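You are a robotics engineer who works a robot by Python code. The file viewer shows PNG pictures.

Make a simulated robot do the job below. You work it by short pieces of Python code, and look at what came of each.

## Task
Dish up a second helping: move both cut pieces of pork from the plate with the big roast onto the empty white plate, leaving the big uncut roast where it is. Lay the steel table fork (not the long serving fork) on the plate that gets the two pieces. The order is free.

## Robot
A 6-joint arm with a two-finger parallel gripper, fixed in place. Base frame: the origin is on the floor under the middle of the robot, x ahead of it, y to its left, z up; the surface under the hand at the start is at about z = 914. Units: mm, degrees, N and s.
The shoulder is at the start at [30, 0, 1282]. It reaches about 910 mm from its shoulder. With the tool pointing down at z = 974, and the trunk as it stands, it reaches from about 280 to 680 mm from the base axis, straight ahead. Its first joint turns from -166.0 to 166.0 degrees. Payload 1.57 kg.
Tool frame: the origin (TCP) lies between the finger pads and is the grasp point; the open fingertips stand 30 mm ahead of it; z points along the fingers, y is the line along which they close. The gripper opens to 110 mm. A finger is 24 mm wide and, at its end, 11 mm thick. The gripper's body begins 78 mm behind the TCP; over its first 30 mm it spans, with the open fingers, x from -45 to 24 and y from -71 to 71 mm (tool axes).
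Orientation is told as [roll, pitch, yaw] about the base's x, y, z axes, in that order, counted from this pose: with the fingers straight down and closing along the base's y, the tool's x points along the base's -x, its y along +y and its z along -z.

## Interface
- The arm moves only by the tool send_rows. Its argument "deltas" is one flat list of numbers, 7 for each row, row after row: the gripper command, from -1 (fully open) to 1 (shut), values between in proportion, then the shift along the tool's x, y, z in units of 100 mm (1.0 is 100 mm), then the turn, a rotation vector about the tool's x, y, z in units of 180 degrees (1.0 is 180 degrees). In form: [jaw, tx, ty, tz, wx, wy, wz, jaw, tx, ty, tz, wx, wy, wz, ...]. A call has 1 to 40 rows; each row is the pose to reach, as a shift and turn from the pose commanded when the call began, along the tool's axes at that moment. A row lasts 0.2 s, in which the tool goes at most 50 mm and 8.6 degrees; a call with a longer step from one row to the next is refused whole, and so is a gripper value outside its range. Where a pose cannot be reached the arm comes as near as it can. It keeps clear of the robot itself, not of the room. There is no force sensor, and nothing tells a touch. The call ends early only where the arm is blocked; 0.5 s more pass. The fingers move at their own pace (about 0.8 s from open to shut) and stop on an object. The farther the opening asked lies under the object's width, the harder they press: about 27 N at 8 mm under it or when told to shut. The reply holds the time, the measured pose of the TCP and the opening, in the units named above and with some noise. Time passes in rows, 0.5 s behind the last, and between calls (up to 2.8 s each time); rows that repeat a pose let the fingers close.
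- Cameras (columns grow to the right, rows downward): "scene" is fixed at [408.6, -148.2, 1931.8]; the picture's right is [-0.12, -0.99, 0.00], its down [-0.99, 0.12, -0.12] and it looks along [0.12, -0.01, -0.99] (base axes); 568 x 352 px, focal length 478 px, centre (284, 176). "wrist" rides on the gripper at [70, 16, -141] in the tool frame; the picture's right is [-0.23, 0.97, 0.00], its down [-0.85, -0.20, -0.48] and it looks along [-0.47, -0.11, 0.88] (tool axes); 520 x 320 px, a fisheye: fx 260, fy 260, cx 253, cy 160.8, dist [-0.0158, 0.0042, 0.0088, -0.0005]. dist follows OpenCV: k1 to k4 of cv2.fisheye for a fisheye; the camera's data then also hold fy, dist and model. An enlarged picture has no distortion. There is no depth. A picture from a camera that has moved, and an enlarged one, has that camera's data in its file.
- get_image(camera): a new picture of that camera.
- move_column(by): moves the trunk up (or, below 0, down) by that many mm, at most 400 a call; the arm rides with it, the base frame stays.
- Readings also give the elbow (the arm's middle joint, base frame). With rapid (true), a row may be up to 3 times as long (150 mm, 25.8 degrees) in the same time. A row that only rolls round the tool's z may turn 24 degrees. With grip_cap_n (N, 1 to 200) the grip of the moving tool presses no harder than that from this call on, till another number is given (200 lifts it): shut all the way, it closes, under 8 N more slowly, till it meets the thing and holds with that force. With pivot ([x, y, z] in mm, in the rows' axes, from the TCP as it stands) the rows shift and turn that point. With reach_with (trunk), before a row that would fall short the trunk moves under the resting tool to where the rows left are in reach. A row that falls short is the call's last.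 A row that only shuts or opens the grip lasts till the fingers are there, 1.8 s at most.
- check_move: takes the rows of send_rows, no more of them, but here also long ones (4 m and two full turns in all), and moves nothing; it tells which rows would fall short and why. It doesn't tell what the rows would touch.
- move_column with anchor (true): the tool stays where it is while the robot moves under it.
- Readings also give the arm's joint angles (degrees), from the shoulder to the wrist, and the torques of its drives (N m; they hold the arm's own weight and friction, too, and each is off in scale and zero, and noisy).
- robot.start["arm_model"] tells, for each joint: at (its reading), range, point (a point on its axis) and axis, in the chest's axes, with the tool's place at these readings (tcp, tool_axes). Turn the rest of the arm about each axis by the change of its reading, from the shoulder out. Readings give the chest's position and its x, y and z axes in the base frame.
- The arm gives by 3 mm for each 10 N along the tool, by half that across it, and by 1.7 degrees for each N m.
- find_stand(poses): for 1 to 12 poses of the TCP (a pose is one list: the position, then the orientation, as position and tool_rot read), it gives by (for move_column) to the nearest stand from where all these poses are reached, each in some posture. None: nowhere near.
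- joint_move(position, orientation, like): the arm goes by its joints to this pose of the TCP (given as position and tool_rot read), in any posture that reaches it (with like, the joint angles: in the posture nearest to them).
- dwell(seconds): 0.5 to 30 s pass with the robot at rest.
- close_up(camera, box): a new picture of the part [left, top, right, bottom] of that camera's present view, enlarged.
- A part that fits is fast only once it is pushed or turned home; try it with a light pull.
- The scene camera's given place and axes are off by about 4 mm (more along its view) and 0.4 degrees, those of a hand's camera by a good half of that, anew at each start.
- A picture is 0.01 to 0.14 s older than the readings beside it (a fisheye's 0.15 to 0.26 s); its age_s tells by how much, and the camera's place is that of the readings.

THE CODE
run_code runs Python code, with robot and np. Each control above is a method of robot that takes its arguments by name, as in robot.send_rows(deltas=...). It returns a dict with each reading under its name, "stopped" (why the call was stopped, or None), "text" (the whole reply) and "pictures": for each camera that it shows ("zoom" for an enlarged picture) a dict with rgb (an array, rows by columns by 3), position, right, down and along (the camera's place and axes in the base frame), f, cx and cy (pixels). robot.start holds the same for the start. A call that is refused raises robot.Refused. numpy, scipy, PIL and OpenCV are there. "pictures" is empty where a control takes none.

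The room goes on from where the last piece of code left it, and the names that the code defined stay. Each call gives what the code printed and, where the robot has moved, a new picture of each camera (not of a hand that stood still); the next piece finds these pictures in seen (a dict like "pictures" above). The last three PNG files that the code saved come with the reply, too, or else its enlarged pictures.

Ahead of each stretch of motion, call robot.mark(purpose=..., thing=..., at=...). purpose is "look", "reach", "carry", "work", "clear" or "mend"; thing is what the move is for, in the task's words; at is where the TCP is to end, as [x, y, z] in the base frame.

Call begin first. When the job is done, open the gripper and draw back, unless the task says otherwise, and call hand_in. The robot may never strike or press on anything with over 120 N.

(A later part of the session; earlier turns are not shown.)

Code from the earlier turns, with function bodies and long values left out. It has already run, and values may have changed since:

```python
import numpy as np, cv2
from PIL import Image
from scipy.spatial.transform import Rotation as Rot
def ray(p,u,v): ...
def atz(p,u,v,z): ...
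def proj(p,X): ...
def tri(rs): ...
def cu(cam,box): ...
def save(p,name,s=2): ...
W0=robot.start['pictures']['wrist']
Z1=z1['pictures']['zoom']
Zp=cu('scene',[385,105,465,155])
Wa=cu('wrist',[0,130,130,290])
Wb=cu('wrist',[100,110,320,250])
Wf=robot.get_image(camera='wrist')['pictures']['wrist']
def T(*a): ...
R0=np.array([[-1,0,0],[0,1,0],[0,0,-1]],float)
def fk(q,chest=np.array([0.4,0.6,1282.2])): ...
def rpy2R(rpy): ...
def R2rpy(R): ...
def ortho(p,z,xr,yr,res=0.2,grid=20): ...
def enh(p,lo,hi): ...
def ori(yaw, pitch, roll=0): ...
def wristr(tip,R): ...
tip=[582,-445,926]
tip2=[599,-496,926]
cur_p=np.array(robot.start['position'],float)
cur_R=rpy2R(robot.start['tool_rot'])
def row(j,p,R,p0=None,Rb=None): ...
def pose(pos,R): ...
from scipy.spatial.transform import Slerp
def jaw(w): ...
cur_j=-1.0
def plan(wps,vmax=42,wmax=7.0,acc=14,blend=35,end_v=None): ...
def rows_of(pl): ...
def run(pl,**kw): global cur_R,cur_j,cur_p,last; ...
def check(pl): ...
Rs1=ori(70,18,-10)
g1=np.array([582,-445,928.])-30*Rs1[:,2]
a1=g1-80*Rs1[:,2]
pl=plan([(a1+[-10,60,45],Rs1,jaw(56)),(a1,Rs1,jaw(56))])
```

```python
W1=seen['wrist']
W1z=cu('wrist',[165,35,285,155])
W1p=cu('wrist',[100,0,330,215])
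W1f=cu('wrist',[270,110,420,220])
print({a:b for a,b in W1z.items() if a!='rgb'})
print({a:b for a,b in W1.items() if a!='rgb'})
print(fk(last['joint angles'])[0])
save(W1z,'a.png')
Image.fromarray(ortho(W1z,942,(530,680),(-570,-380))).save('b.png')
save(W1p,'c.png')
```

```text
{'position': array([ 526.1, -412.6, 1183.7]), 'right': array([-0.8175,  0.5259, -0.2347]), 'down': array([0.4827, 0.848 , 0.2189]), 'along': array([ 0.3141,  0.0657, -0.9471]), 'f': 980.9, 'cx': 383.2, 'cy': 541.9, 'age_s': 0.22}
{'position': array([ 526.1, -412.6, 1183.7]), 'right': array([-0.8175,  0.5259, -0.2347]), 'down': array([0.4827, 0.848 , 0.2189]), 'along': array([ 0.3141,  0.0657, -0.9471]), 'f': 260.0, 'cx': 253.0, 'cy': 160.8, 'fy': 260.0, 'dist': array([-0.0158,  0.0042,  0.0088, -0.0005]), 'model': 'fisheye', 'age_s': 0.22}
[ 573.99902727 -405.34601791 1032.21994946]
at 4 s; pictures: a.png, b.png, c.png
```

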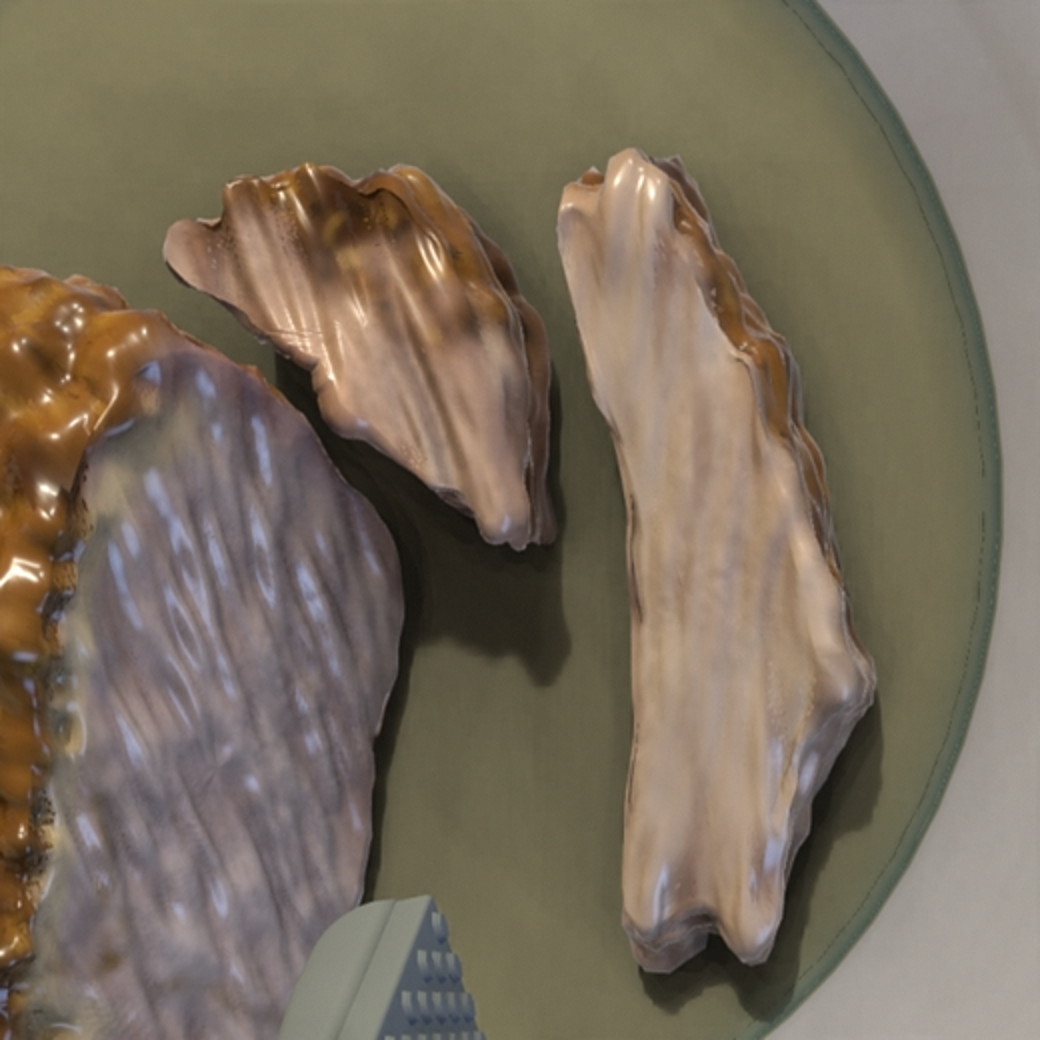

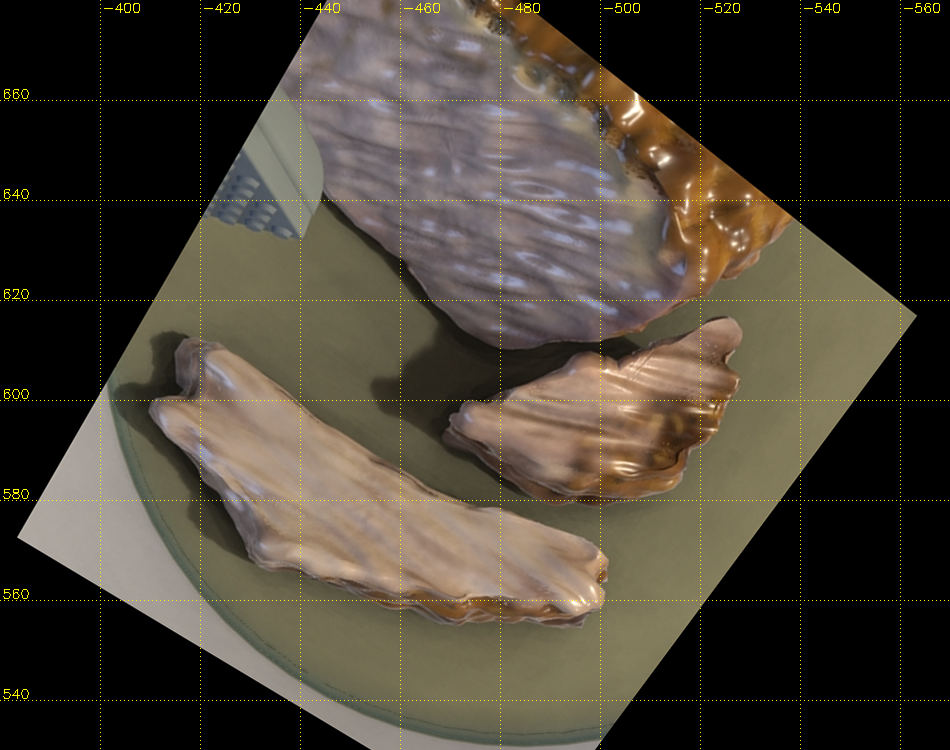

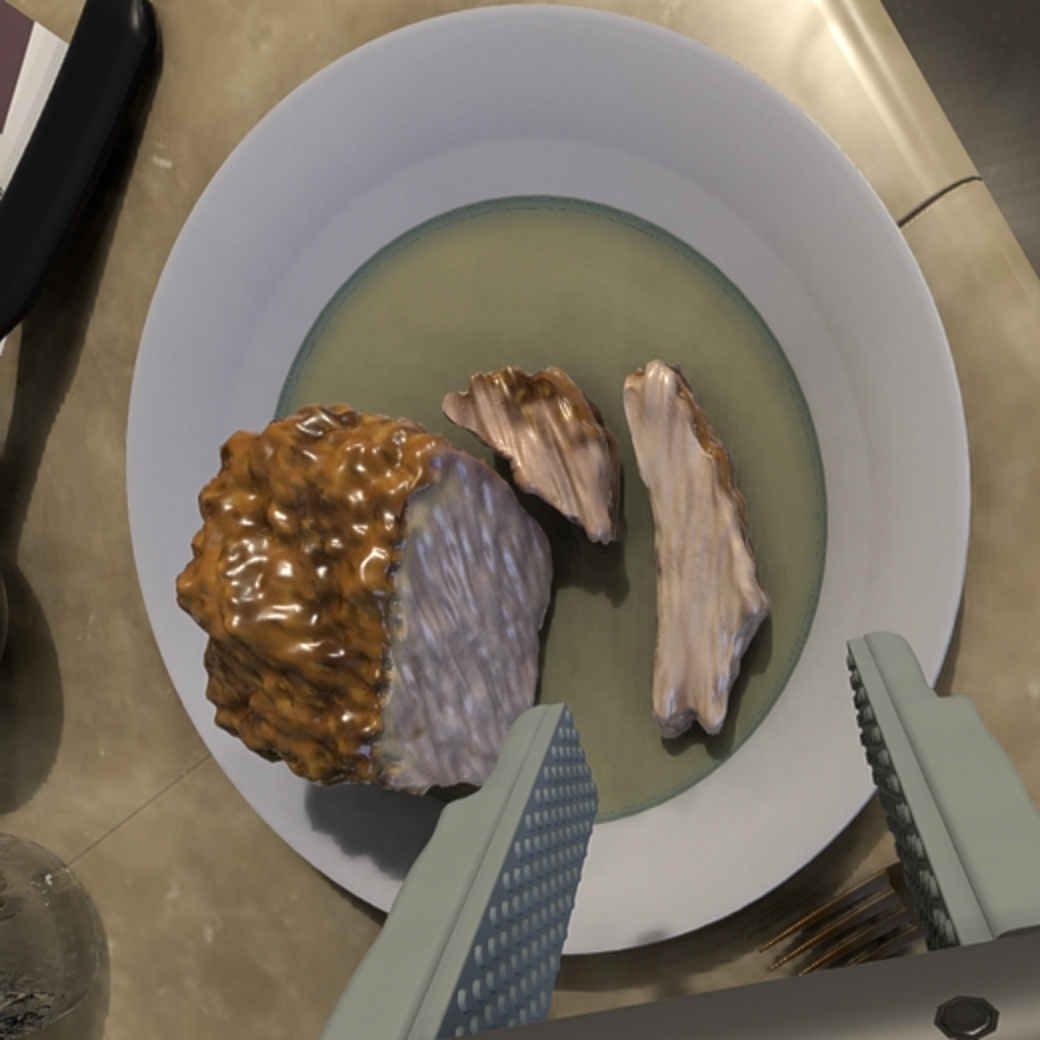

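```python
from scipy.optimize import least_squares
def fitc(obs,x0):
    def f(x):
        r=[]
        for p,pts,s in obs:
            for u,v in pts:
                X=atz(p,(u+.5)/s-.5,(v+.5)/s-.5,x[2]);r.append(np.hypot(*(X[:2]-x[:2]))-x[3])
        return np.array(r)
    o=least_squares(f,x0,loss='soft_l1');return o.x.round(1),np.sqrt((o.fun**2).mean()).round(2)
jW=(W1p,[(540,195),(400,238),(300,355),(275,418),(700,245),(790,365),(827,520),(800,665),(740,752),(660,808),(600,822)],2)
jA=(Wa,[(95,400),(110,372),(160,356),(230,360),(130,478),(478,545),(470,570),(445,585)],2)
jS=(Z1,[(155,190),(165,232),(200,273),(270,293),(330,275),(372,232),(384,190),(370,135),(165,135)],1)
rW=(W1p,[(540,4),(300,88),(160,275),(127,450),(150,610),(220,765),(380,912),(590,953),(750,910),(940,665),(970,480),(900,225),(750,70)],2)
rA=(Wa,[(100,308),(0,325),(200,322),(300,355),(400,410),(490,490),(530,575),(500,630),(420,652),(60,535),(0,470)],2)
rS=(Z1,[(275,16),(110,180),(439,185),(275,339),(157,62),(392,62),(392,292),(157,290)],1)
for nm,o in (('juice WA',[jW,jA]),('juice WS',[jW,jS]),('juice AS',[jA,jS]),('all',[jW,jA,jS]),('rim WA',[rW,rA]),('rim WS',[rW,rS]),('rim AS',[rA,rS]),('all',[rW,rA,rS])):
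    print(nm,fitc(o,np.array([620,-485,925,100.])))
print('slice right',T((Wa,116,436,2),(W1z,630,152,2)),T((Zp,797,525,2),(W1z,630,152,2)))
print('slice left far',T((Wa,355,465,2),(W1z,630,920,2)))
print('slice left near',T((Wa,385,435,2),(W1z,755,962,2)),T((Zp,135,340,2),(W1z,755,962,2)))
print('small far tip',T((Wa,160,520,2),(W1z,168,245,2)),T((Zp,912,160,2),(W1z,168,245,2)))
print('small left tip',T((Wa,272,459,2),(W1z,515,545,2)))
# finger tips in the wrist picture
pm=np.array(last['position']);Rm=rpy2R(last['tool_rot'])
im=cv2.resize(W1p['rgb'],None,fx=2,fy=2,interpolation=cv2.INTER_CUBIC)
for sy in (-28,28):
    for sx in (-12,12):
        for sz in (30,0,-30):
            u,v=proj(W1p,pm+Rm@[sx,sy,sz])*2+.5;cv2.circle(im,(int(u),int(v)),3,(255,0,0),-1)
Image.fromarray(im).save('a.png')
Image.fromarray(cv2.resize(Wa['rgb'][170:300,30:250],None,fx=5,fy=5,interpolation=cv2.INTER_CUBIC)).save('b.png')
save(W1f,'c.png')
```

```text
juice WA (array([ 620.9, -488.9,  927.5,   90.5]), np.float64(1.11))
juice WS (array([ 622.4, -489.9,  923.3,   91.1]), np.float64(1.34))
juice AS (array([ 621.5, -488.5,  927.9,   91.2]), np.float64(1.53))
all (array([ 621.3, -488.7,  927.6,   90.6]), np.float64(1.41))
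rim WA (array([ 621.3, -489.5,  939.8,  128.8]), np.float64(2.87))
rim WS (array([ 624.4, -491.3,  934.6,  130.6]), np.float64(1.65))
rim AS (array([ 622.3, -491.4,  940.1,  131. ]), np.float64(2.78))
all (array([ 622.1, -489.7,  939.5,  129. ]), np.float64(3.04))
slice right (array([ 557.9, -495.6,  953.8]), array([0.3, 0.3])) (array([ 534. , -433.6, 1127.6]), array([0.8, 0.8]))
slice left far (array([ 611.3, -423.4,  938.4]), array([0.3, 0.3]))
slice left near (array([ 602.8, -410. ,  927.5]), array([0.4, 0.4])) (array([ 605.2, -410.3,  924.8]), array([1.2, 1.2]))
small far tip (array([ 609. , -518.8,  958.7]), array([0., 0.])) (array([ 617.6, -529.4,  935.6]), array([0.3, 0.3]))
small left tip (array([ 599.4, -472.6,  934. ]), array([0.1, 0.1]))
at 4 s; pictures: a.png, b.png, c.png
```

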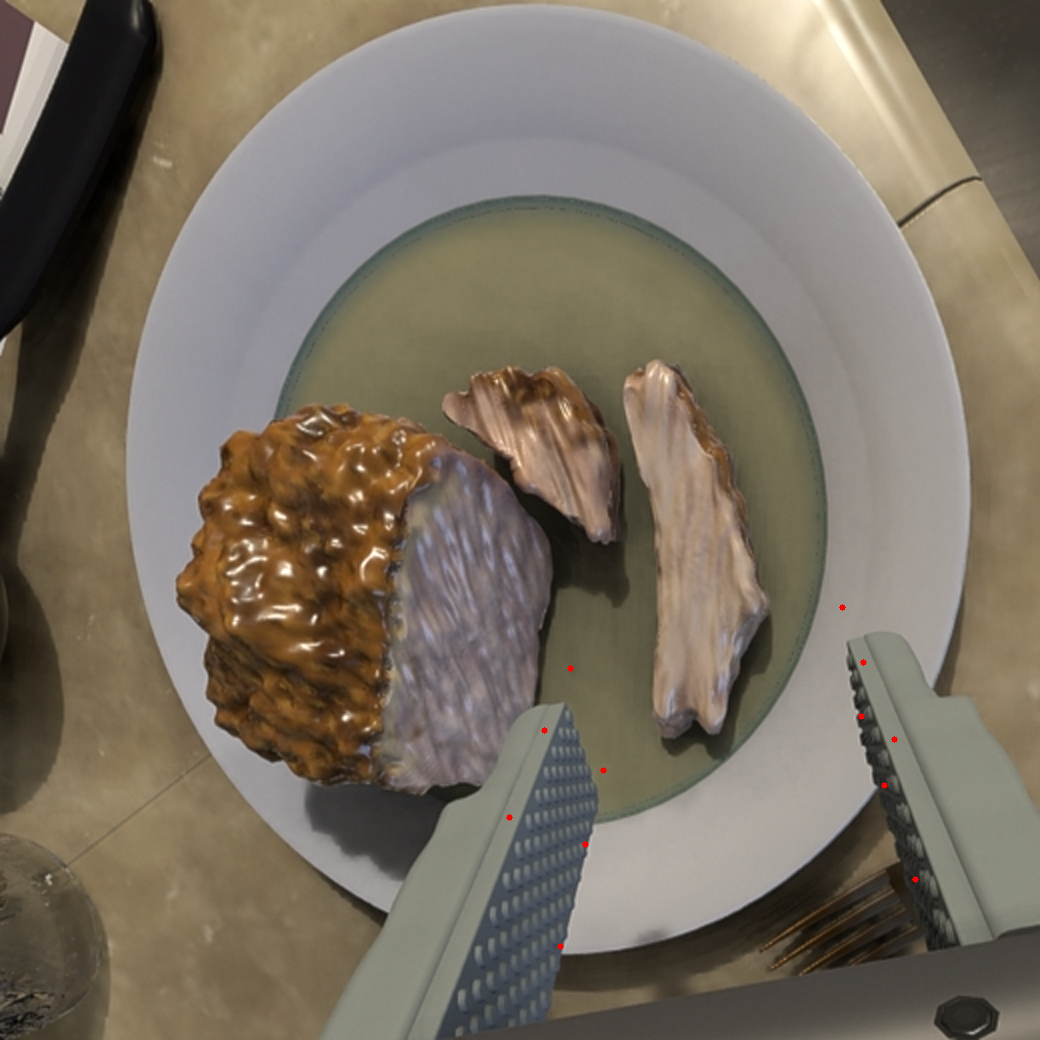

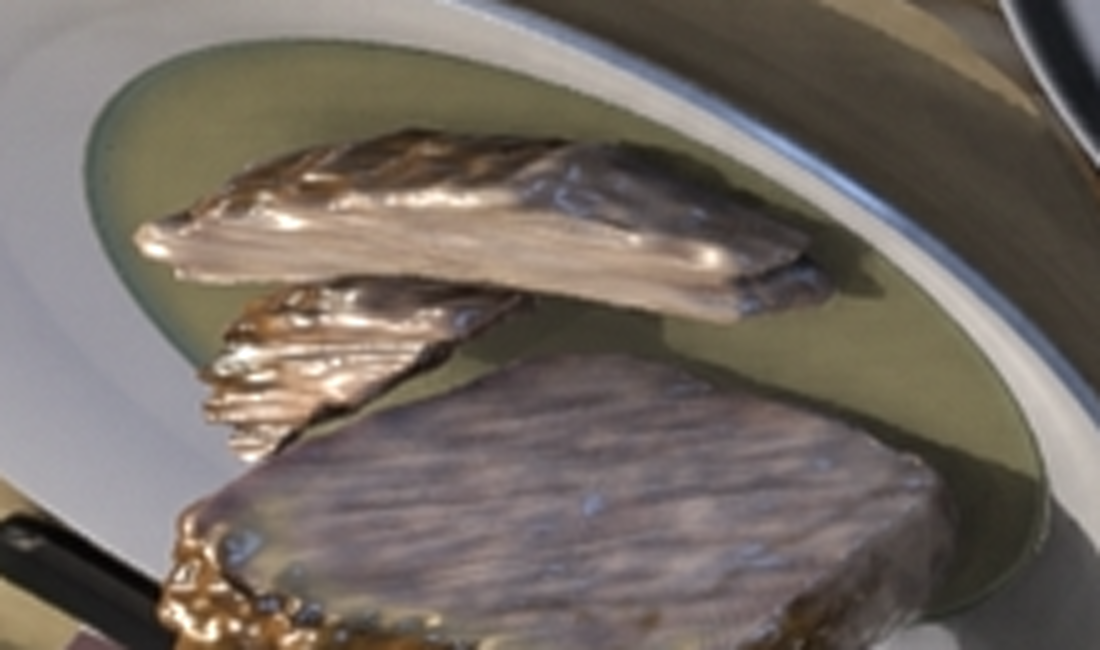

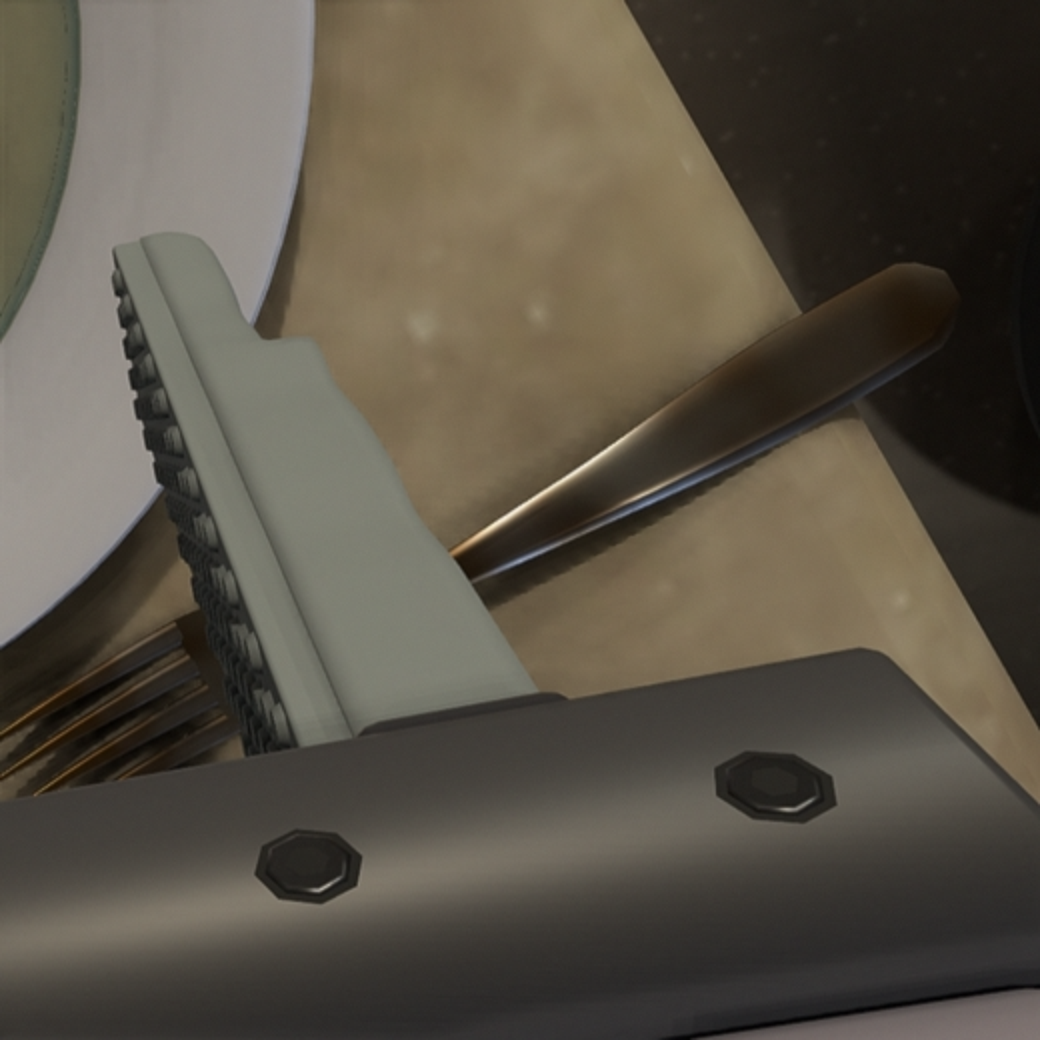

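```python
def onplane_tool(p,u,v,s,pm,Rm,y):
    o,d=ray(p,(u+.5)/s-.5,(v+.5)/s-.5);o=Rm.T@(o-pm);d=Rm.T@d
    return (o+d*(y-o[1])/d[1]).round(1)
p0=np.array(robot.start['position']);Rr0=rpy2R(robot.start['tool_rot'])
for uv in ((417,352),(465,465),(345,728),(130,770)):
    print(uv,onplane_tool(Wb,*uv,2,p0,Rr0,-55))
for uv in ((564,704),(596,790),(550,1015),(440,1035)):
    print(uv,onplane_tool(W1p,*uv,2,pm,Rm,-28))
for uv in ((657,223),(657,280),(722,385),(790,372)):
    print(uv,onplane_tool(Wf,*uv,2,p0,Rr0,55))
def Wa5(u,v): return (Wa,(u/5+30)*2,(v/5+170)*2,2)
print('near corner top',T(Wa5(535,205),(W1z,835,690,2)))
print('near corner bottom',T(Wa5(575,143),(W1z,874,690,2)))
print('near top edge mid',T(Wa5(280,220),(W1z,745,355,2)))
print('near bottom mid',T(Wa5(410,128),(W1z,825,470,2)))
print('left near top',T(Wa5(720,262),(W1z,770,880,2)))
for z in (926,945):
    print(z,[atz(W1z,u/2,v/2,z).round(1)[:2].tolist() for u,v in ((632,540),(632,620),(630,700),(838,560),(858,640),(872,690))])
```

```text
(417, 352) [ 11.1 -55.   22.2]
(465, 465) [-11.8 -55.   22.3]
(345, 728) [-12.1 -55.  -42.1]
(130, 770) [ 12.3 -55.  -71.3]
(564, 704) [  9.6 -28.   17.1]
(596, 790) [-10.8 -28.   19. ]
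(550, 1015) [-13.9 -28.  -43.5]
(440, 1035) [  9.  -28.  -70.8]
(657, 223) [10.1 55.  23.7]
(657, 280) [-16.9  55.   35.2]
(722, 385) [-14.8  55.  -36.7]
(790, 372) [ 15.   55.  -73.8]
near corner top (array([ 573.2, -433.3,  941.3]), array([1.3, 1.3]))
near corner bottom (array([ 568.4, -431.8,  930.5]), array([1.1, 1.1]))
near top edge mid (array([ 560.4, -470.5,  950.2]), array([1.6, 1.6]))
near bottom mid (array([ 557.7, -458. ,  932.7]), array([2.4, 2.4]))
left near top (array([ 596. , -417.7,  936.3]), array([2.9, 2.9]))
926 [[587.5, -466.0], [593.2, -457.4], [599.3, -448.8], [565.6, -448.6], [568.7, -438.6], [570.6, -432.2]]
945 [[583.0, -462.0], [588.3, -454.1], [593.9, -446.1], [562.7, -445.9], [565.6, -436.7], [567.3, -430.7]]
at 4 s; pictures: none, as the robot has not moved
```

```python
cur_p=cur_p+np.array([-2.2,0,0.5])
Rs1=ori(73,24,-6)
tipc=np.array([581.5,-447.5,934.0])
g1=tipc-30*Rs1[:,2]
print(g1,wristr(tipc,Rs1))
pl=plan([(g1-35*Rs1[:,2],Rs1,jaw(51),25),(g1,Rs1,jaw(51),12)],blend=15,acc=8)
if check(pl):
    robot.mark(purpose='reach',thing='long cut piece of pork',at=[float(x) for x in g1])
    run(pl)
    W2z=cu('wrist',[150,50,330,210]);save(W2z,'a.png')
```

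```text
[ 582.32797922 -434.99350401  961.2562288 ] (np.float64(651.0169163044638), array([ 589.03461092, -333.69088649, 1182.03168209]))
8 rows: every row is in reach
t: 6.1
position: [581.9, -436.1, 962.9]
tool_rot: [-6.7, 23.7, 70.2]
opening: 50.9
joint angles: [30.9, 85.6, 0.0, 27.2, -44.7, 68.2, -109.2]
joint torques: [0.2, -26.04, 0.9, -6.71, -0.52, -0.27, 0.15]
elbow: [328.8, -176.2, 1270.6]
joints allow a turn about the tool's z of: [280.0, -60.0]
trunk travel left (down, up): [-275.0, 315.0]
chest position: [0.5, 0.5, 1282.2]
chest axes: [[1.0, 0.0, -0.0001], [0.0, 1.0, 0.0001], [0.0001, -0.0001, 1.0]]
err [-0.4 -1.1  1.6] [ 0.1 -0.2 -0.1]
at 6 s; pictures: scene, wrist, a.png
```

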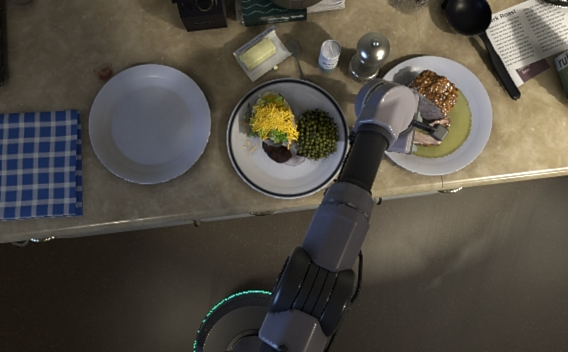

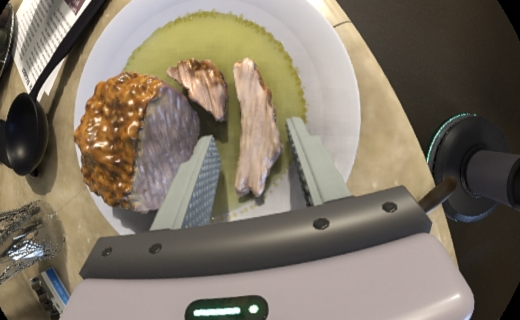

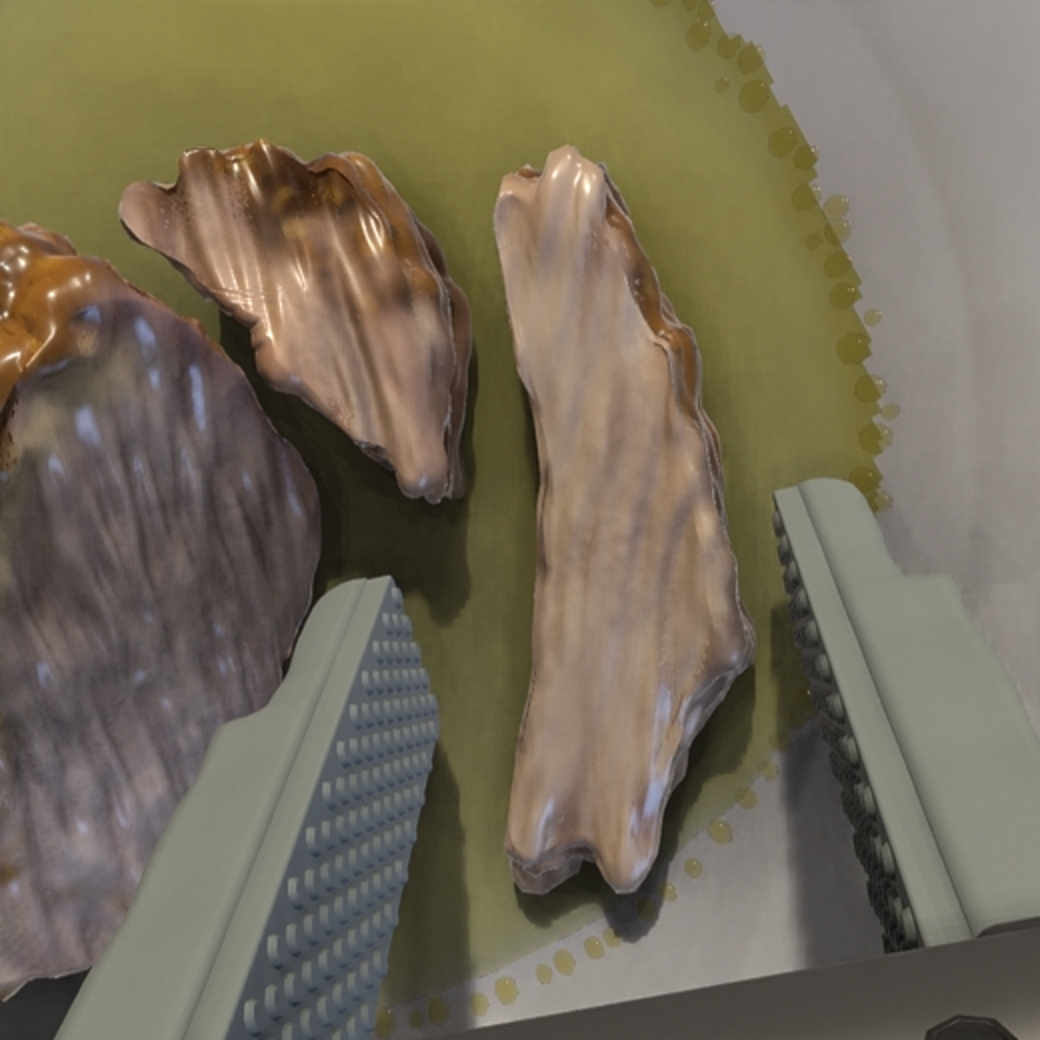

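```python
Z1b=cu('scene',[370,50,500,180])
W2=seen['wrist'];W2p=cu('wrist',[70,0,370,230])
Image.fromarray(np.vstack([Z1['rgb'],Z1b['rgb']])).resize((852,1056),Image.BICUBIC).save('a.png')
im=cv2.resize(W2p['rgb'],None,fx=2,fy=2,interpolation=cv2.INTER_CUBIC)
for a in np.radians(np.arange(0,360,6)):
    for c,r,z,col in (((624.4,-491.3),130.6,934.6,(255,0,0)),((622.4,-489.9),91.1,923.3,(0,0,255))):
        u,v=proj(W2p,[c[0]+r*np.cos(a),c[1]+r*np.sin(a),z])*2+.5;cv2.circle(im,(int(u),int(v)),2,col,-1)
Image.fromarray(im).save('b.png')
for nm,a,b in (('slice right',(630,152),(565,147)),('slice left near',(755,962),(625,892)),('slice left far',(655,972),(532,893)),('notch',(716,930),(588,858)),('apex',(874,690),(754,650)),('small far tip',(165,245),(120,205)),('small left',(520,549),(436,502)),('small r',(228,182),(185,152)),('small r2',(305,165),(260,141))):
    print(nm,T((W1z,*a,2),(W2z,*b,2)))
```

```text
slice right (array([ 556.8, -493. ,  958.5]), array([0.8, 0.8]))
slice left near (array([ 595.9, -410.2,  951.2]), array([0.2, 0.2]))
slice left far (array([ 607.1, -415.7,  951.8]), array([0.5, 0.5]))
notch (array([ 598.6, -416.1,  949.4]), array([0.2, 0.2]))
apex (array([ 565.9, -429.9,  952.9]), array([0.2, 0.2]))
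small far tip (array([ 623.6, -537.7,  919.1]), array([0.4, 0.4]))
small left (array([ 580.8, -457. ,  996.3]), array([0.1, 0.1]))
small r (array([ 607.8, -534.3,  927.7]), array([0.7, 0.7]))
small r2 (array([ 594.7, -524.7,  937.4]), array([1., 1.]))
at 9 s; pictures: a.png, b.png
```

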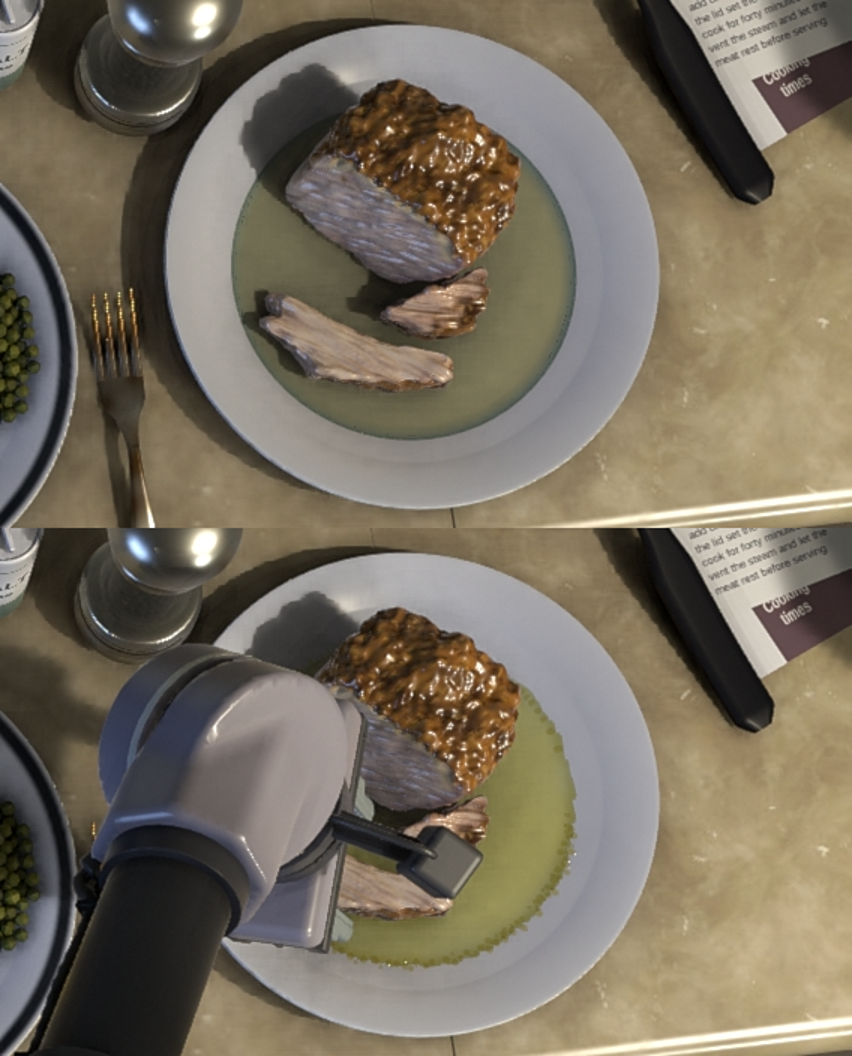

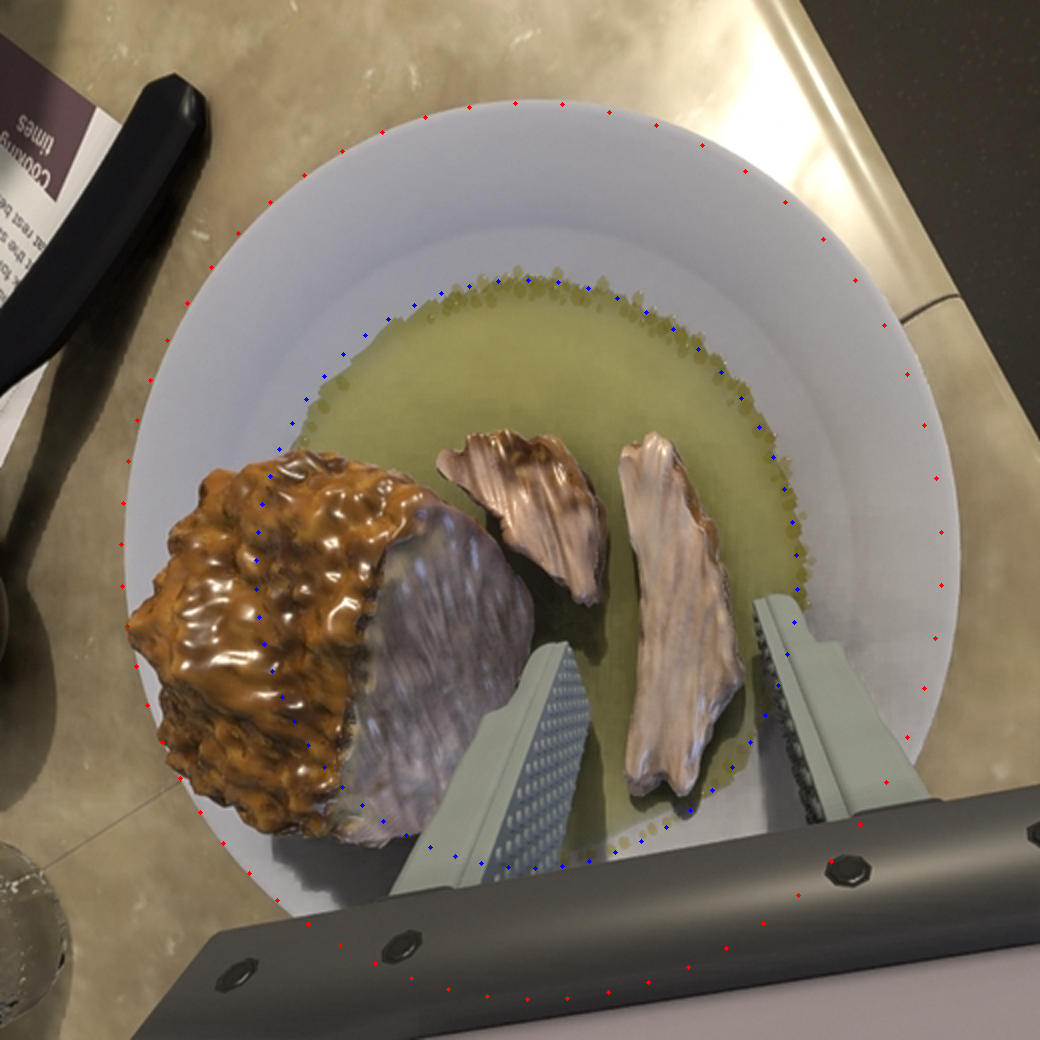

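```python
pm=np.array(last['position']);Rm=rpy2R(last['tool_rot'])
for z in (935,942,950):
    print(z,[(Rm.T@(atz(W2z,u/2,v/2,z)-pm)).round(1).tolist() for u,v in ((537,560),(532,660),(520,740),(735,560),(754,650))])
rW2=(W2p,[(540,99),(380,130),(235,232),(150,375),(125,540),(150,715),(290,915),(700,135),(850,250),(940,420),(960,550),(935,715)],2)
print(fitc([rW2,rW],np.array([620,-485,925,100.])),fitc([rW2,rA],np.array([620,-485,925,100.])))
```

```text
935 [[2.9, -8.7, 33.0], [-9.6, -12.4, 27.9], [-19.6, -16.5, 24.0], [-1.2, 18.1, 28.0], [-12.6, 18.2, 23.0]]
942 [[5.5, -7.7, 26.3], [-6.5, -11.3, 21.4], [-16.2, -15.3, 17.6], [1.5, 18.1, 21.5], [-9.4, 18.1, 16.7]]
950 [[8.4, -6.7, 18.7], [-3.0, -10.1, 14.0], [-12.2, -13.9, 10.4], [4.6, 18.0, 14.1], [-5.8, 18.0, 9.5]]
(array([ 619.8, -487.6,  943.6,  126. ]), np.float64(0.85)) (array([ 620.5, -487.7,  940.8,  128.9]), np.float64(2.67))
at 9 s; pictures: none, as the robot has not moved
```

```python
g1b=cur_p+1.5*Rs1[:,1]+np.array([0,0,-2.0])
robot.mark(purpose='reach',thing='long cut piece of pork',at=[float(x) for x in g1b])
pl=[(1.0,cur_p+(g1b-cur_p)*0.4,Rs1),(1.0,g1b,Rs1),(1.0,g1b,Rs1),(1.0,g1b,Rs1)]
run(pl,grip_cap_n=15)
W3z=cu('wrist',[150,50,330,210]);save(W3z,'a.png')
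```

```text
t: 10.8
position: [579.8, -436.1, 960.0]
tool_rot: [-6.7, 23.8, 70.2]
opening: 26.6
joint angles: [31.0, 84.9, 0.0, 28.9, -44.6, 67.0, -108.2]
joint torques: [-0.19, -24.49, 0.81, -6.83, -0.3, -0.14, 0.2]
elbow: [325.0, -178.2, 1274.0]
joints allow a turn about the tool's z of: [280.0, -60.0]
trunk travel left (down, up): [-275.0, 315.0]
chest position: [0.2, 0.7, 1282.2]
chest axes: [[1.0, 0.0, 0.0001], [0.0, 1.0, -0.0001], [-0.0001, 0.0001, 1.0]]
err [-1.1 -1.5  0.9] [ 0.  -0.1 -0.1]
at 11 s; pictures: scene, wrist, a.png
```

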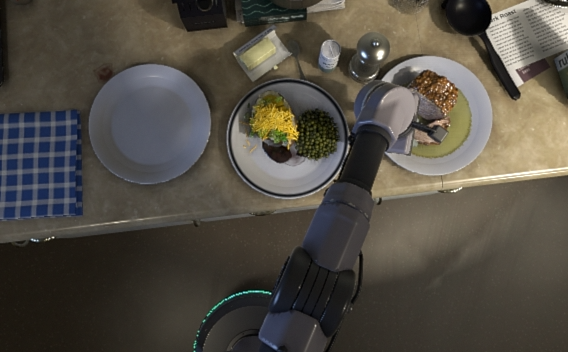

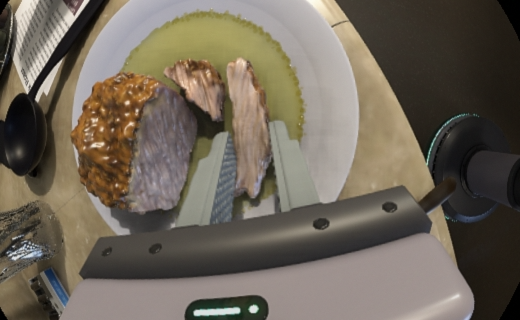

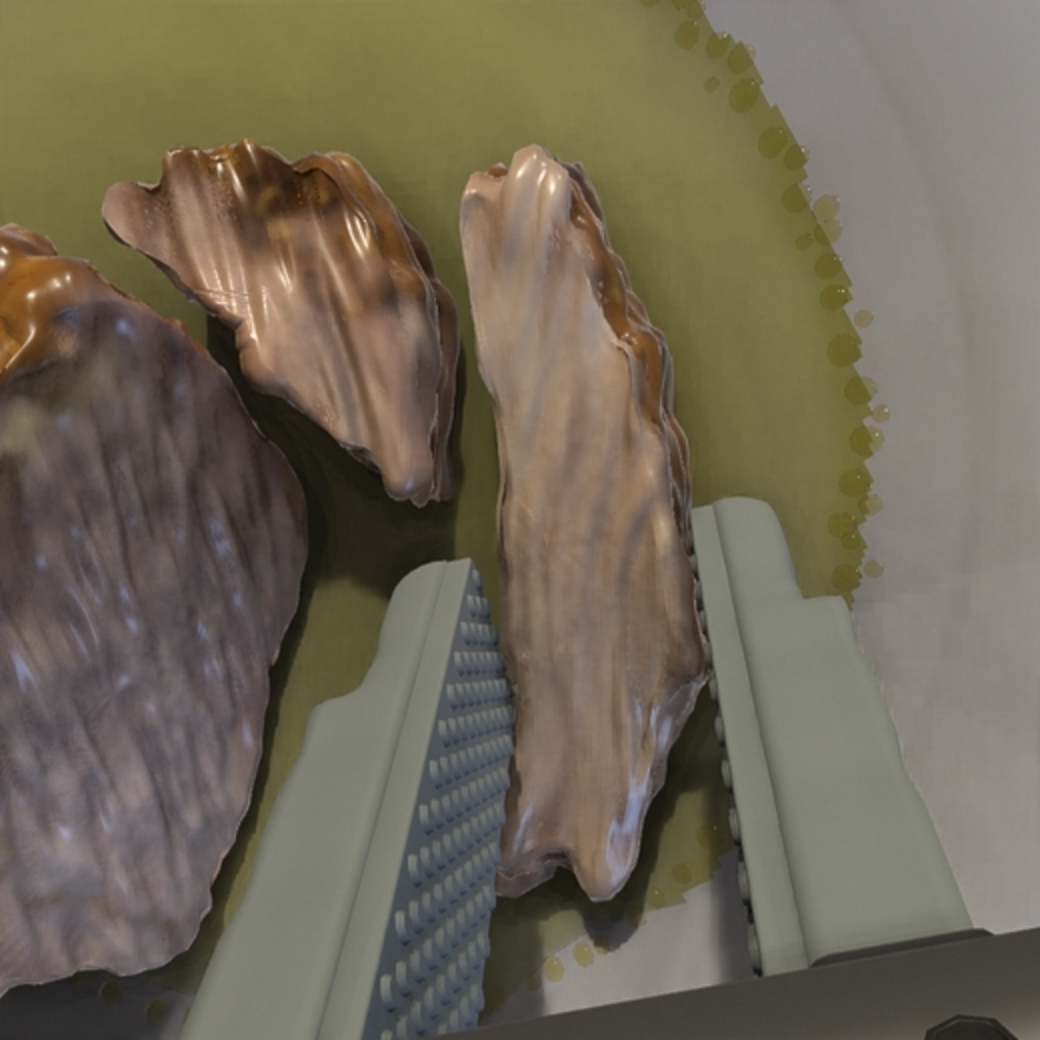

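```python
l1=cur_p+np.array([-10,5,65.])
pl=plan([(l1,Rs1,1.0,22)],acc=7)
if check(pl):
    robot.mark(purpose='carry',thing='long cut piece of pork',at=[655.,95.,960.])
    run(pl)
    W4z=cu('wrist',[150,50,330,210]);save(W4z,'a.png')
```

```text
6 rows: every row is in reach
t: 13.7
position: [571.1, -429.8, 1026.0]
tool_rot: [-6.6, 24.3, 70.3]
opening: 22.7
joint angles: [30.9, 72.2, 0.0, 43.8, -44.9, 64.7, -106.1]
joint torques: [-0.5, -25.37, 1.26, -7.0, -0.47, -0.25, 0.05]
elbow: [322.1, -173.4, 1347.9]
joints allow a turn about the tool's z of: [280.0, -60.0]
trunk travel left (down, up): [-275.0, 315.0]
chest position: [0.5, 0.6, 1282.2]
chest axes: [[1.0, 0.0, -0.0001], [0.0, 1.0, 0.0], [0.0001, 0.0, 1.0]]
err [ 0.2 -0.2  1.9] [-0.4  0.1 -0. ]
at 14 s; pictures: scene, wrist, a.png
```

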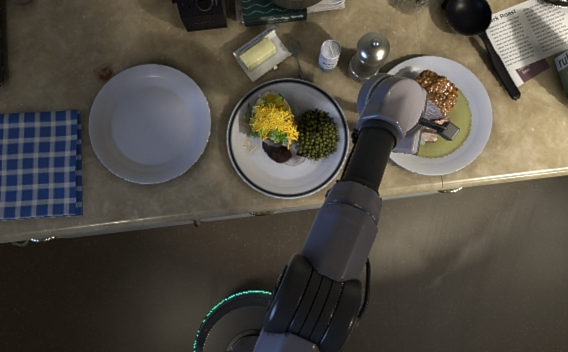

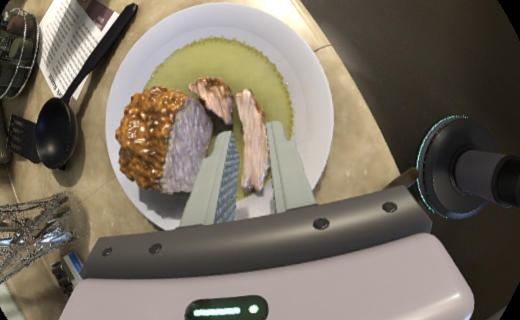

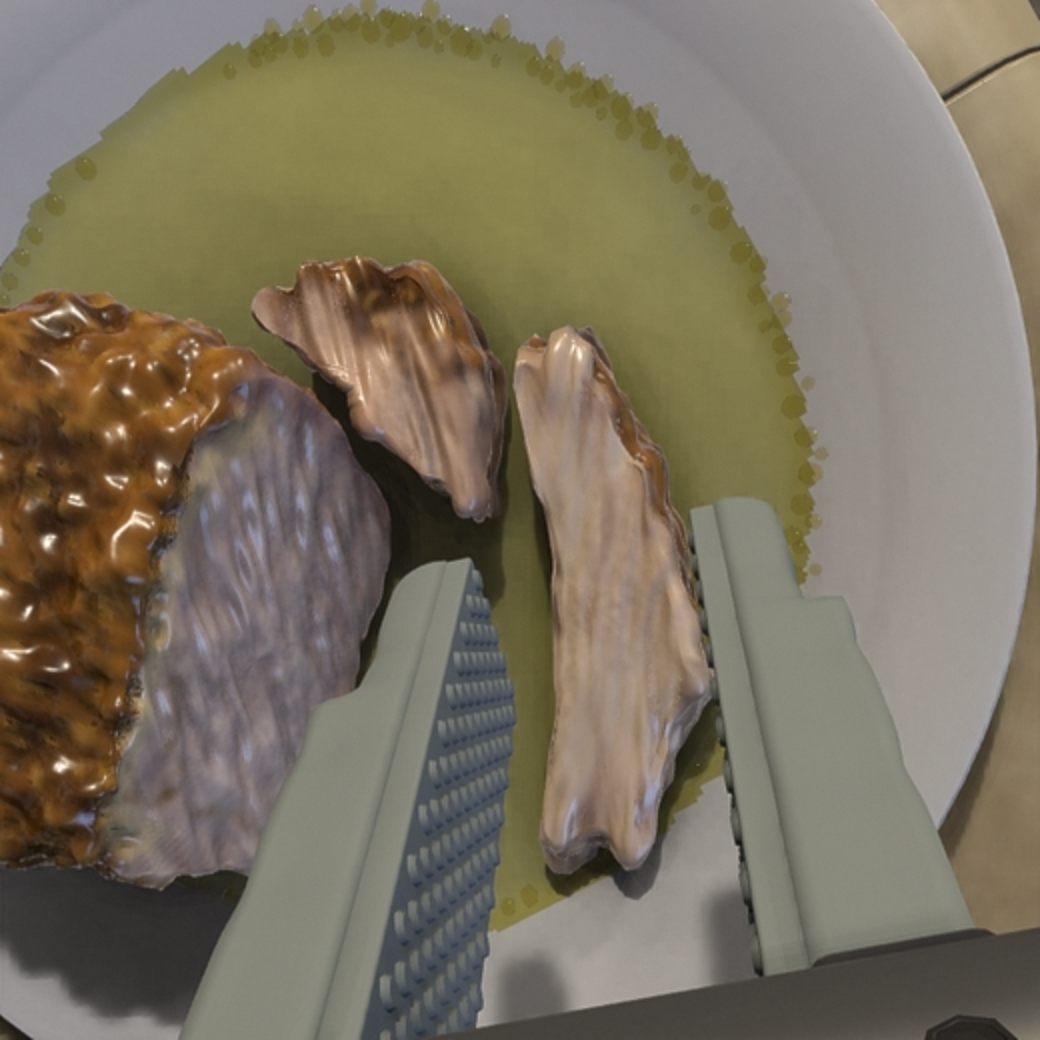

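```python
pm4=np.array(last['position']);Rm4=rpy2R(last['tool_rot'])
# camera pose in the tool frame from the start reading
def camtool(p,Wfull):
    Rc=np.array([Wfull['right'],Wfull['down'],Wfull['along']])
    return Rc
Ct=(Rr0.T@np.array([W0['right'],W0['down'],W0['along']]).T);ct=Rr0.T@(W0['position']-p0);print(ct,Ct.T.round(3))
def tray(p,Wfull,u,v,s):
    o,d=ray(p,(u+.5)/s-.5,(v+.5)/s-.5)
    return ct.copy(),Ct@(np.array([Wfull['right'],Wfull['down'],Wfull['along']])@d)
W4=seen['wrist']
Wl=cu('wrist',[205,120,255,170]);Wr=cu('wrist',[250,105,300,155])
for sg,obs in ((-1,[(Wb,W0,417,352,110.1),(W1p,W1,564,704,56.1),(W2z,W2,390,576,50.9),(W4z,W4,470,558,22.7)]),(1,[(Wf,W0,657,223,110.1),(W1p,W1,848,642,56.1),(W2z,W2,774,492,50.9),(W4z,W4,692,508,22.7)])):
    rs=[]
    for p,Wq,u,v,op in obs:
        o,d=tray(p,Wq,u,v,2);o[1]-=sg*op/2;rs.append((o,d))
    X,e=tri(rs);print(sg,X.round(1),np.round(e,2))
    X,e=tri(rs[:3]);print(sg,X.round(1),np.round(e,2))
Sg=cu('scene',[385,95,475,165])
save(Sg,'a.png')
W4p=cu('wrist',[150,70,340,240]);save(W4p,'b.png')
```

```text
[  71.77022006   17.37170297 -141.16989569] [[-0.229  0.973  0.003]
 [-0.855 -0.2   -0.479]
 [-0.465 -0.112  0.878]]
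-1 [ 8.1 -3.5 29.7] [0.27 0.72 0.88 1.77]
-1 [12.2  0.7 18.6] [0.82 0.45 0.39]
1 [ 7.6  1.2 30.7] [0.32 1.13 0.99 1.85]
1 [11.5 -0.6 20. ] [0.33 0.09 0.32]
at 15 s; pictures: a.png, b.png
```

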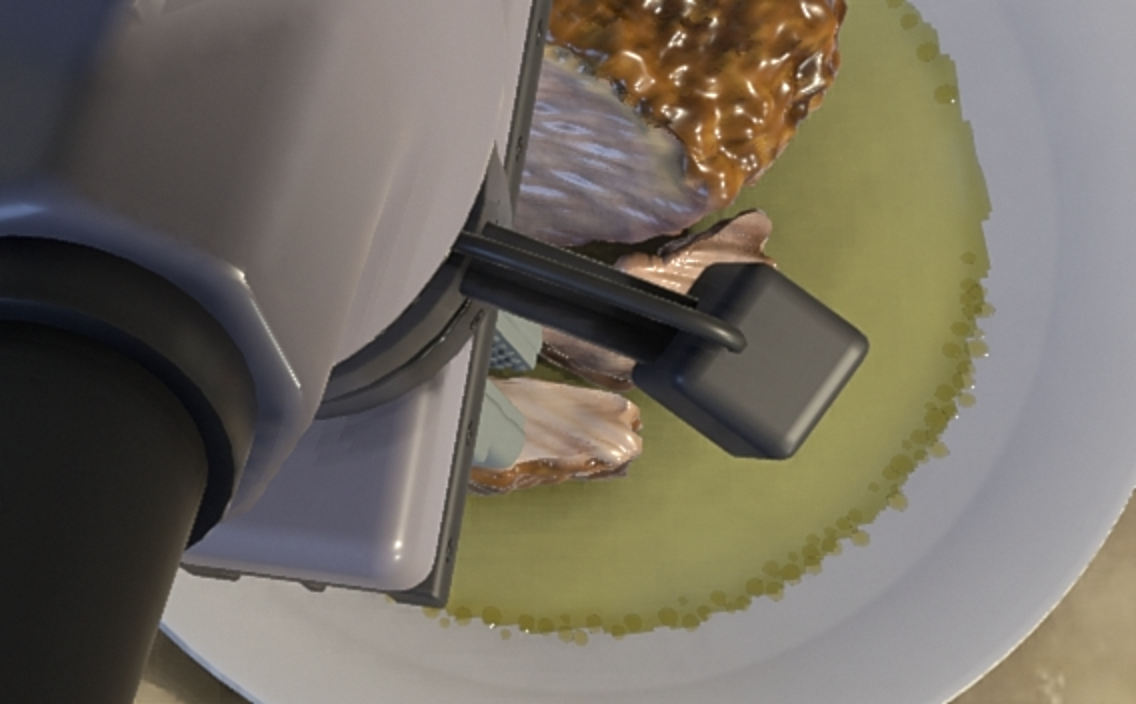

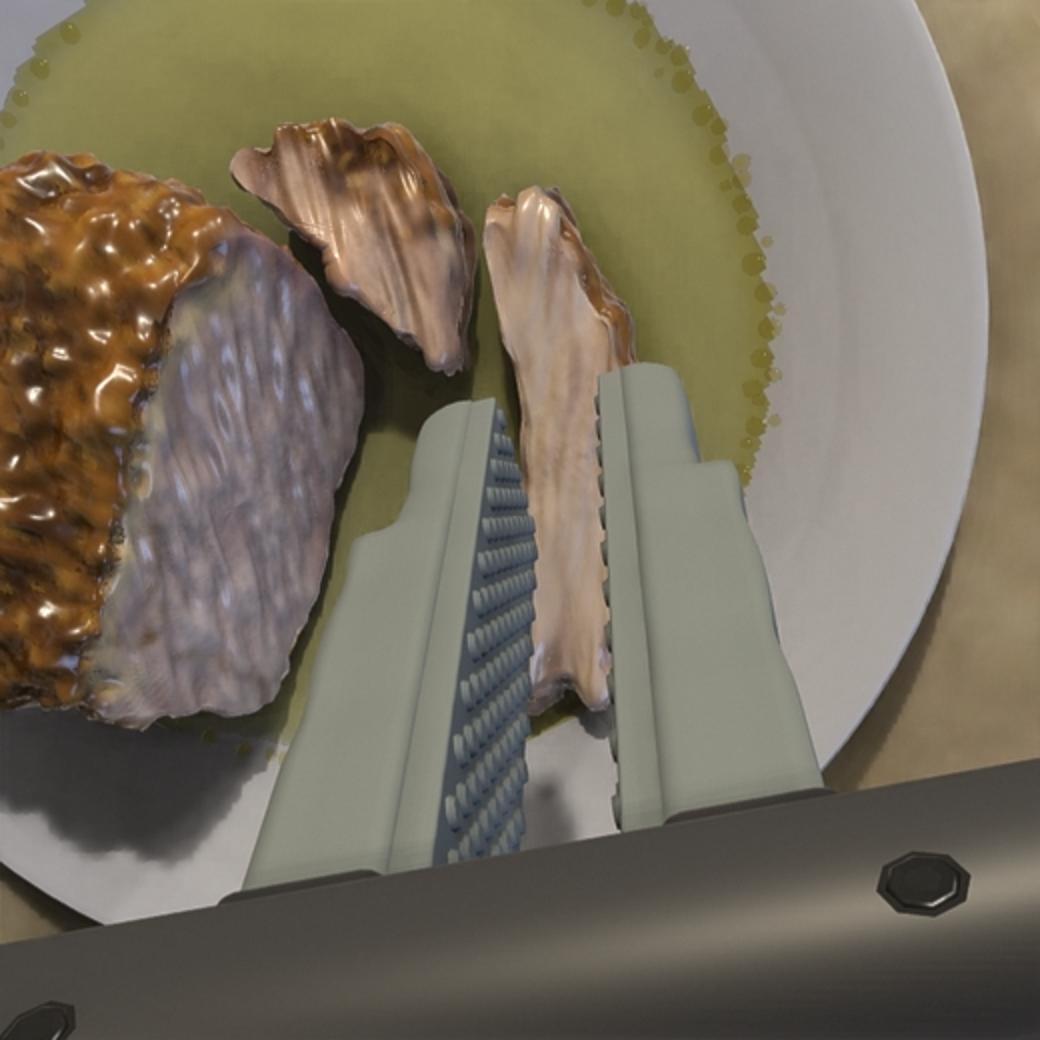

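```python
def ft(p,Wq,u,v,z=19.5):
    o,d=tray(p,Wq,u,v,2);return (o+d*(z-o[2])/d[2]).round(1)
for nm,p,Wq,a,b in (('56',W1p,W1,(564,704),(848,642)),('50.9',W2z,W2,(390,576),(774,492)),('W3',W3z,W2,(470,558),(692,508)),('W4',W4z,W4,(470,558),(692,508)),('now',W4p,W4,(493,398),(598,375))):
    if nm=='W3': Wq=dict(right=None); continue
    for z in (19.5,30): print(nm,z,ft(p,Wq,*a,z),ft(p,Wq,*b,z))
g=robot.get_image(camera='wrist');print(g['text'],[k for k in g])
# shadows of the finger tips
for uv in ((530,958),(735,893)):
    print('shadow',atz(W4z,uv[0]/2,uv[1]/2,930).round(1))
for t in (20,30):
    print(t,[(pm4+Rm4@[sx,sy,t]).round(1).tolist() for sy in (-18,18) for sx in (-12,12)])
pm2=np.array([581.9,-436.1,962.9]);Rm2=rpy2R([-6.7,23.7,70.2])
print('shadow W2 far',atz(W2z,468/2,830/2,925).round(1),atz(W2z,440/2,740/2,925).round(1),'near',atz(W2z,785/2,760/2,927).round(1),atz(W2z,815/2,715/2,927).round(1))
for t in (20,30):
    print(t,[(pm2+Rm2@[sx,sy,t]).round(1).tolist() for sy in (-25.5,25.5) for sx in (-12,12)])
Image.fromarray(ortho(enh(W2z,20,160),925,(520,650),(-500,-380),0.15,10)).save('a.png')
Image.fromarray(ortho(enh(W4z,20,160),925,(520,670),(-540,-360),0.2,10)).save('b.png')
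```

```text
56 19.5 [ 11.7 -28.   19.5] [11.6 27.5 19.5]
56 30 [  7.8 -31.   30. ] [ 7.7 28.1 30. ]
50.9 19.5 [ 11.9 -25.3  19.5] [11.8 25.2 19.5]
50.9 30 [  8.  -28.1  30. ] [ 7.9 25.7 30. ]
W4 19.5 [ 12.  -14.6  19.5] [12.1 14.6 19.5]
W4 30 [  8.1 -16.7  30. ] [ 8.3 14.4 30. ]
now 19.5 [12.  -7.4 19.5] [12.   6.9 19.5]
now 30 [ 8.1 -9.  30. ] [ 8.1  6.2 30. ]
taken ['stopped', 'text', 'taken', 'pictures']
shadow [ 630.8 -389.3  930. ]
shadow [ 588.1 -382.8  930. ]
20 [[591.3, -433.2, 1004.8], [583.9, -453.8, 1014.7], [557.1, -422.7, 1001.1], [549.7, -443.3, 1010.9]]
30 [[591.0, -437.4, 995.8], [583.6, -458.0, 1005.7], [556.8, -427.0, 992.0], [549.4, -447.6, 1001.9]]
shadow W2 far [ 620.1 -425.9  925. ] [ 617.1 -439.9  925. ] near [ 572.4 -413.4  927. ] [ 565.6 -417.1  927. ]
20 [[609.3, -441.5, 942.6], [601.9, -462.2, 952.3], [560.9, -426.6, 937.2], [553.4, -447.3, 946.8]]
30 [[609.1, -445.7, 933.5], [601.6, -466.3, 943.2], [560.6, -430.8, 928.1], [553.2, -451.4, 937.7]]
at 15 s; pictures: a.png, b.png
```

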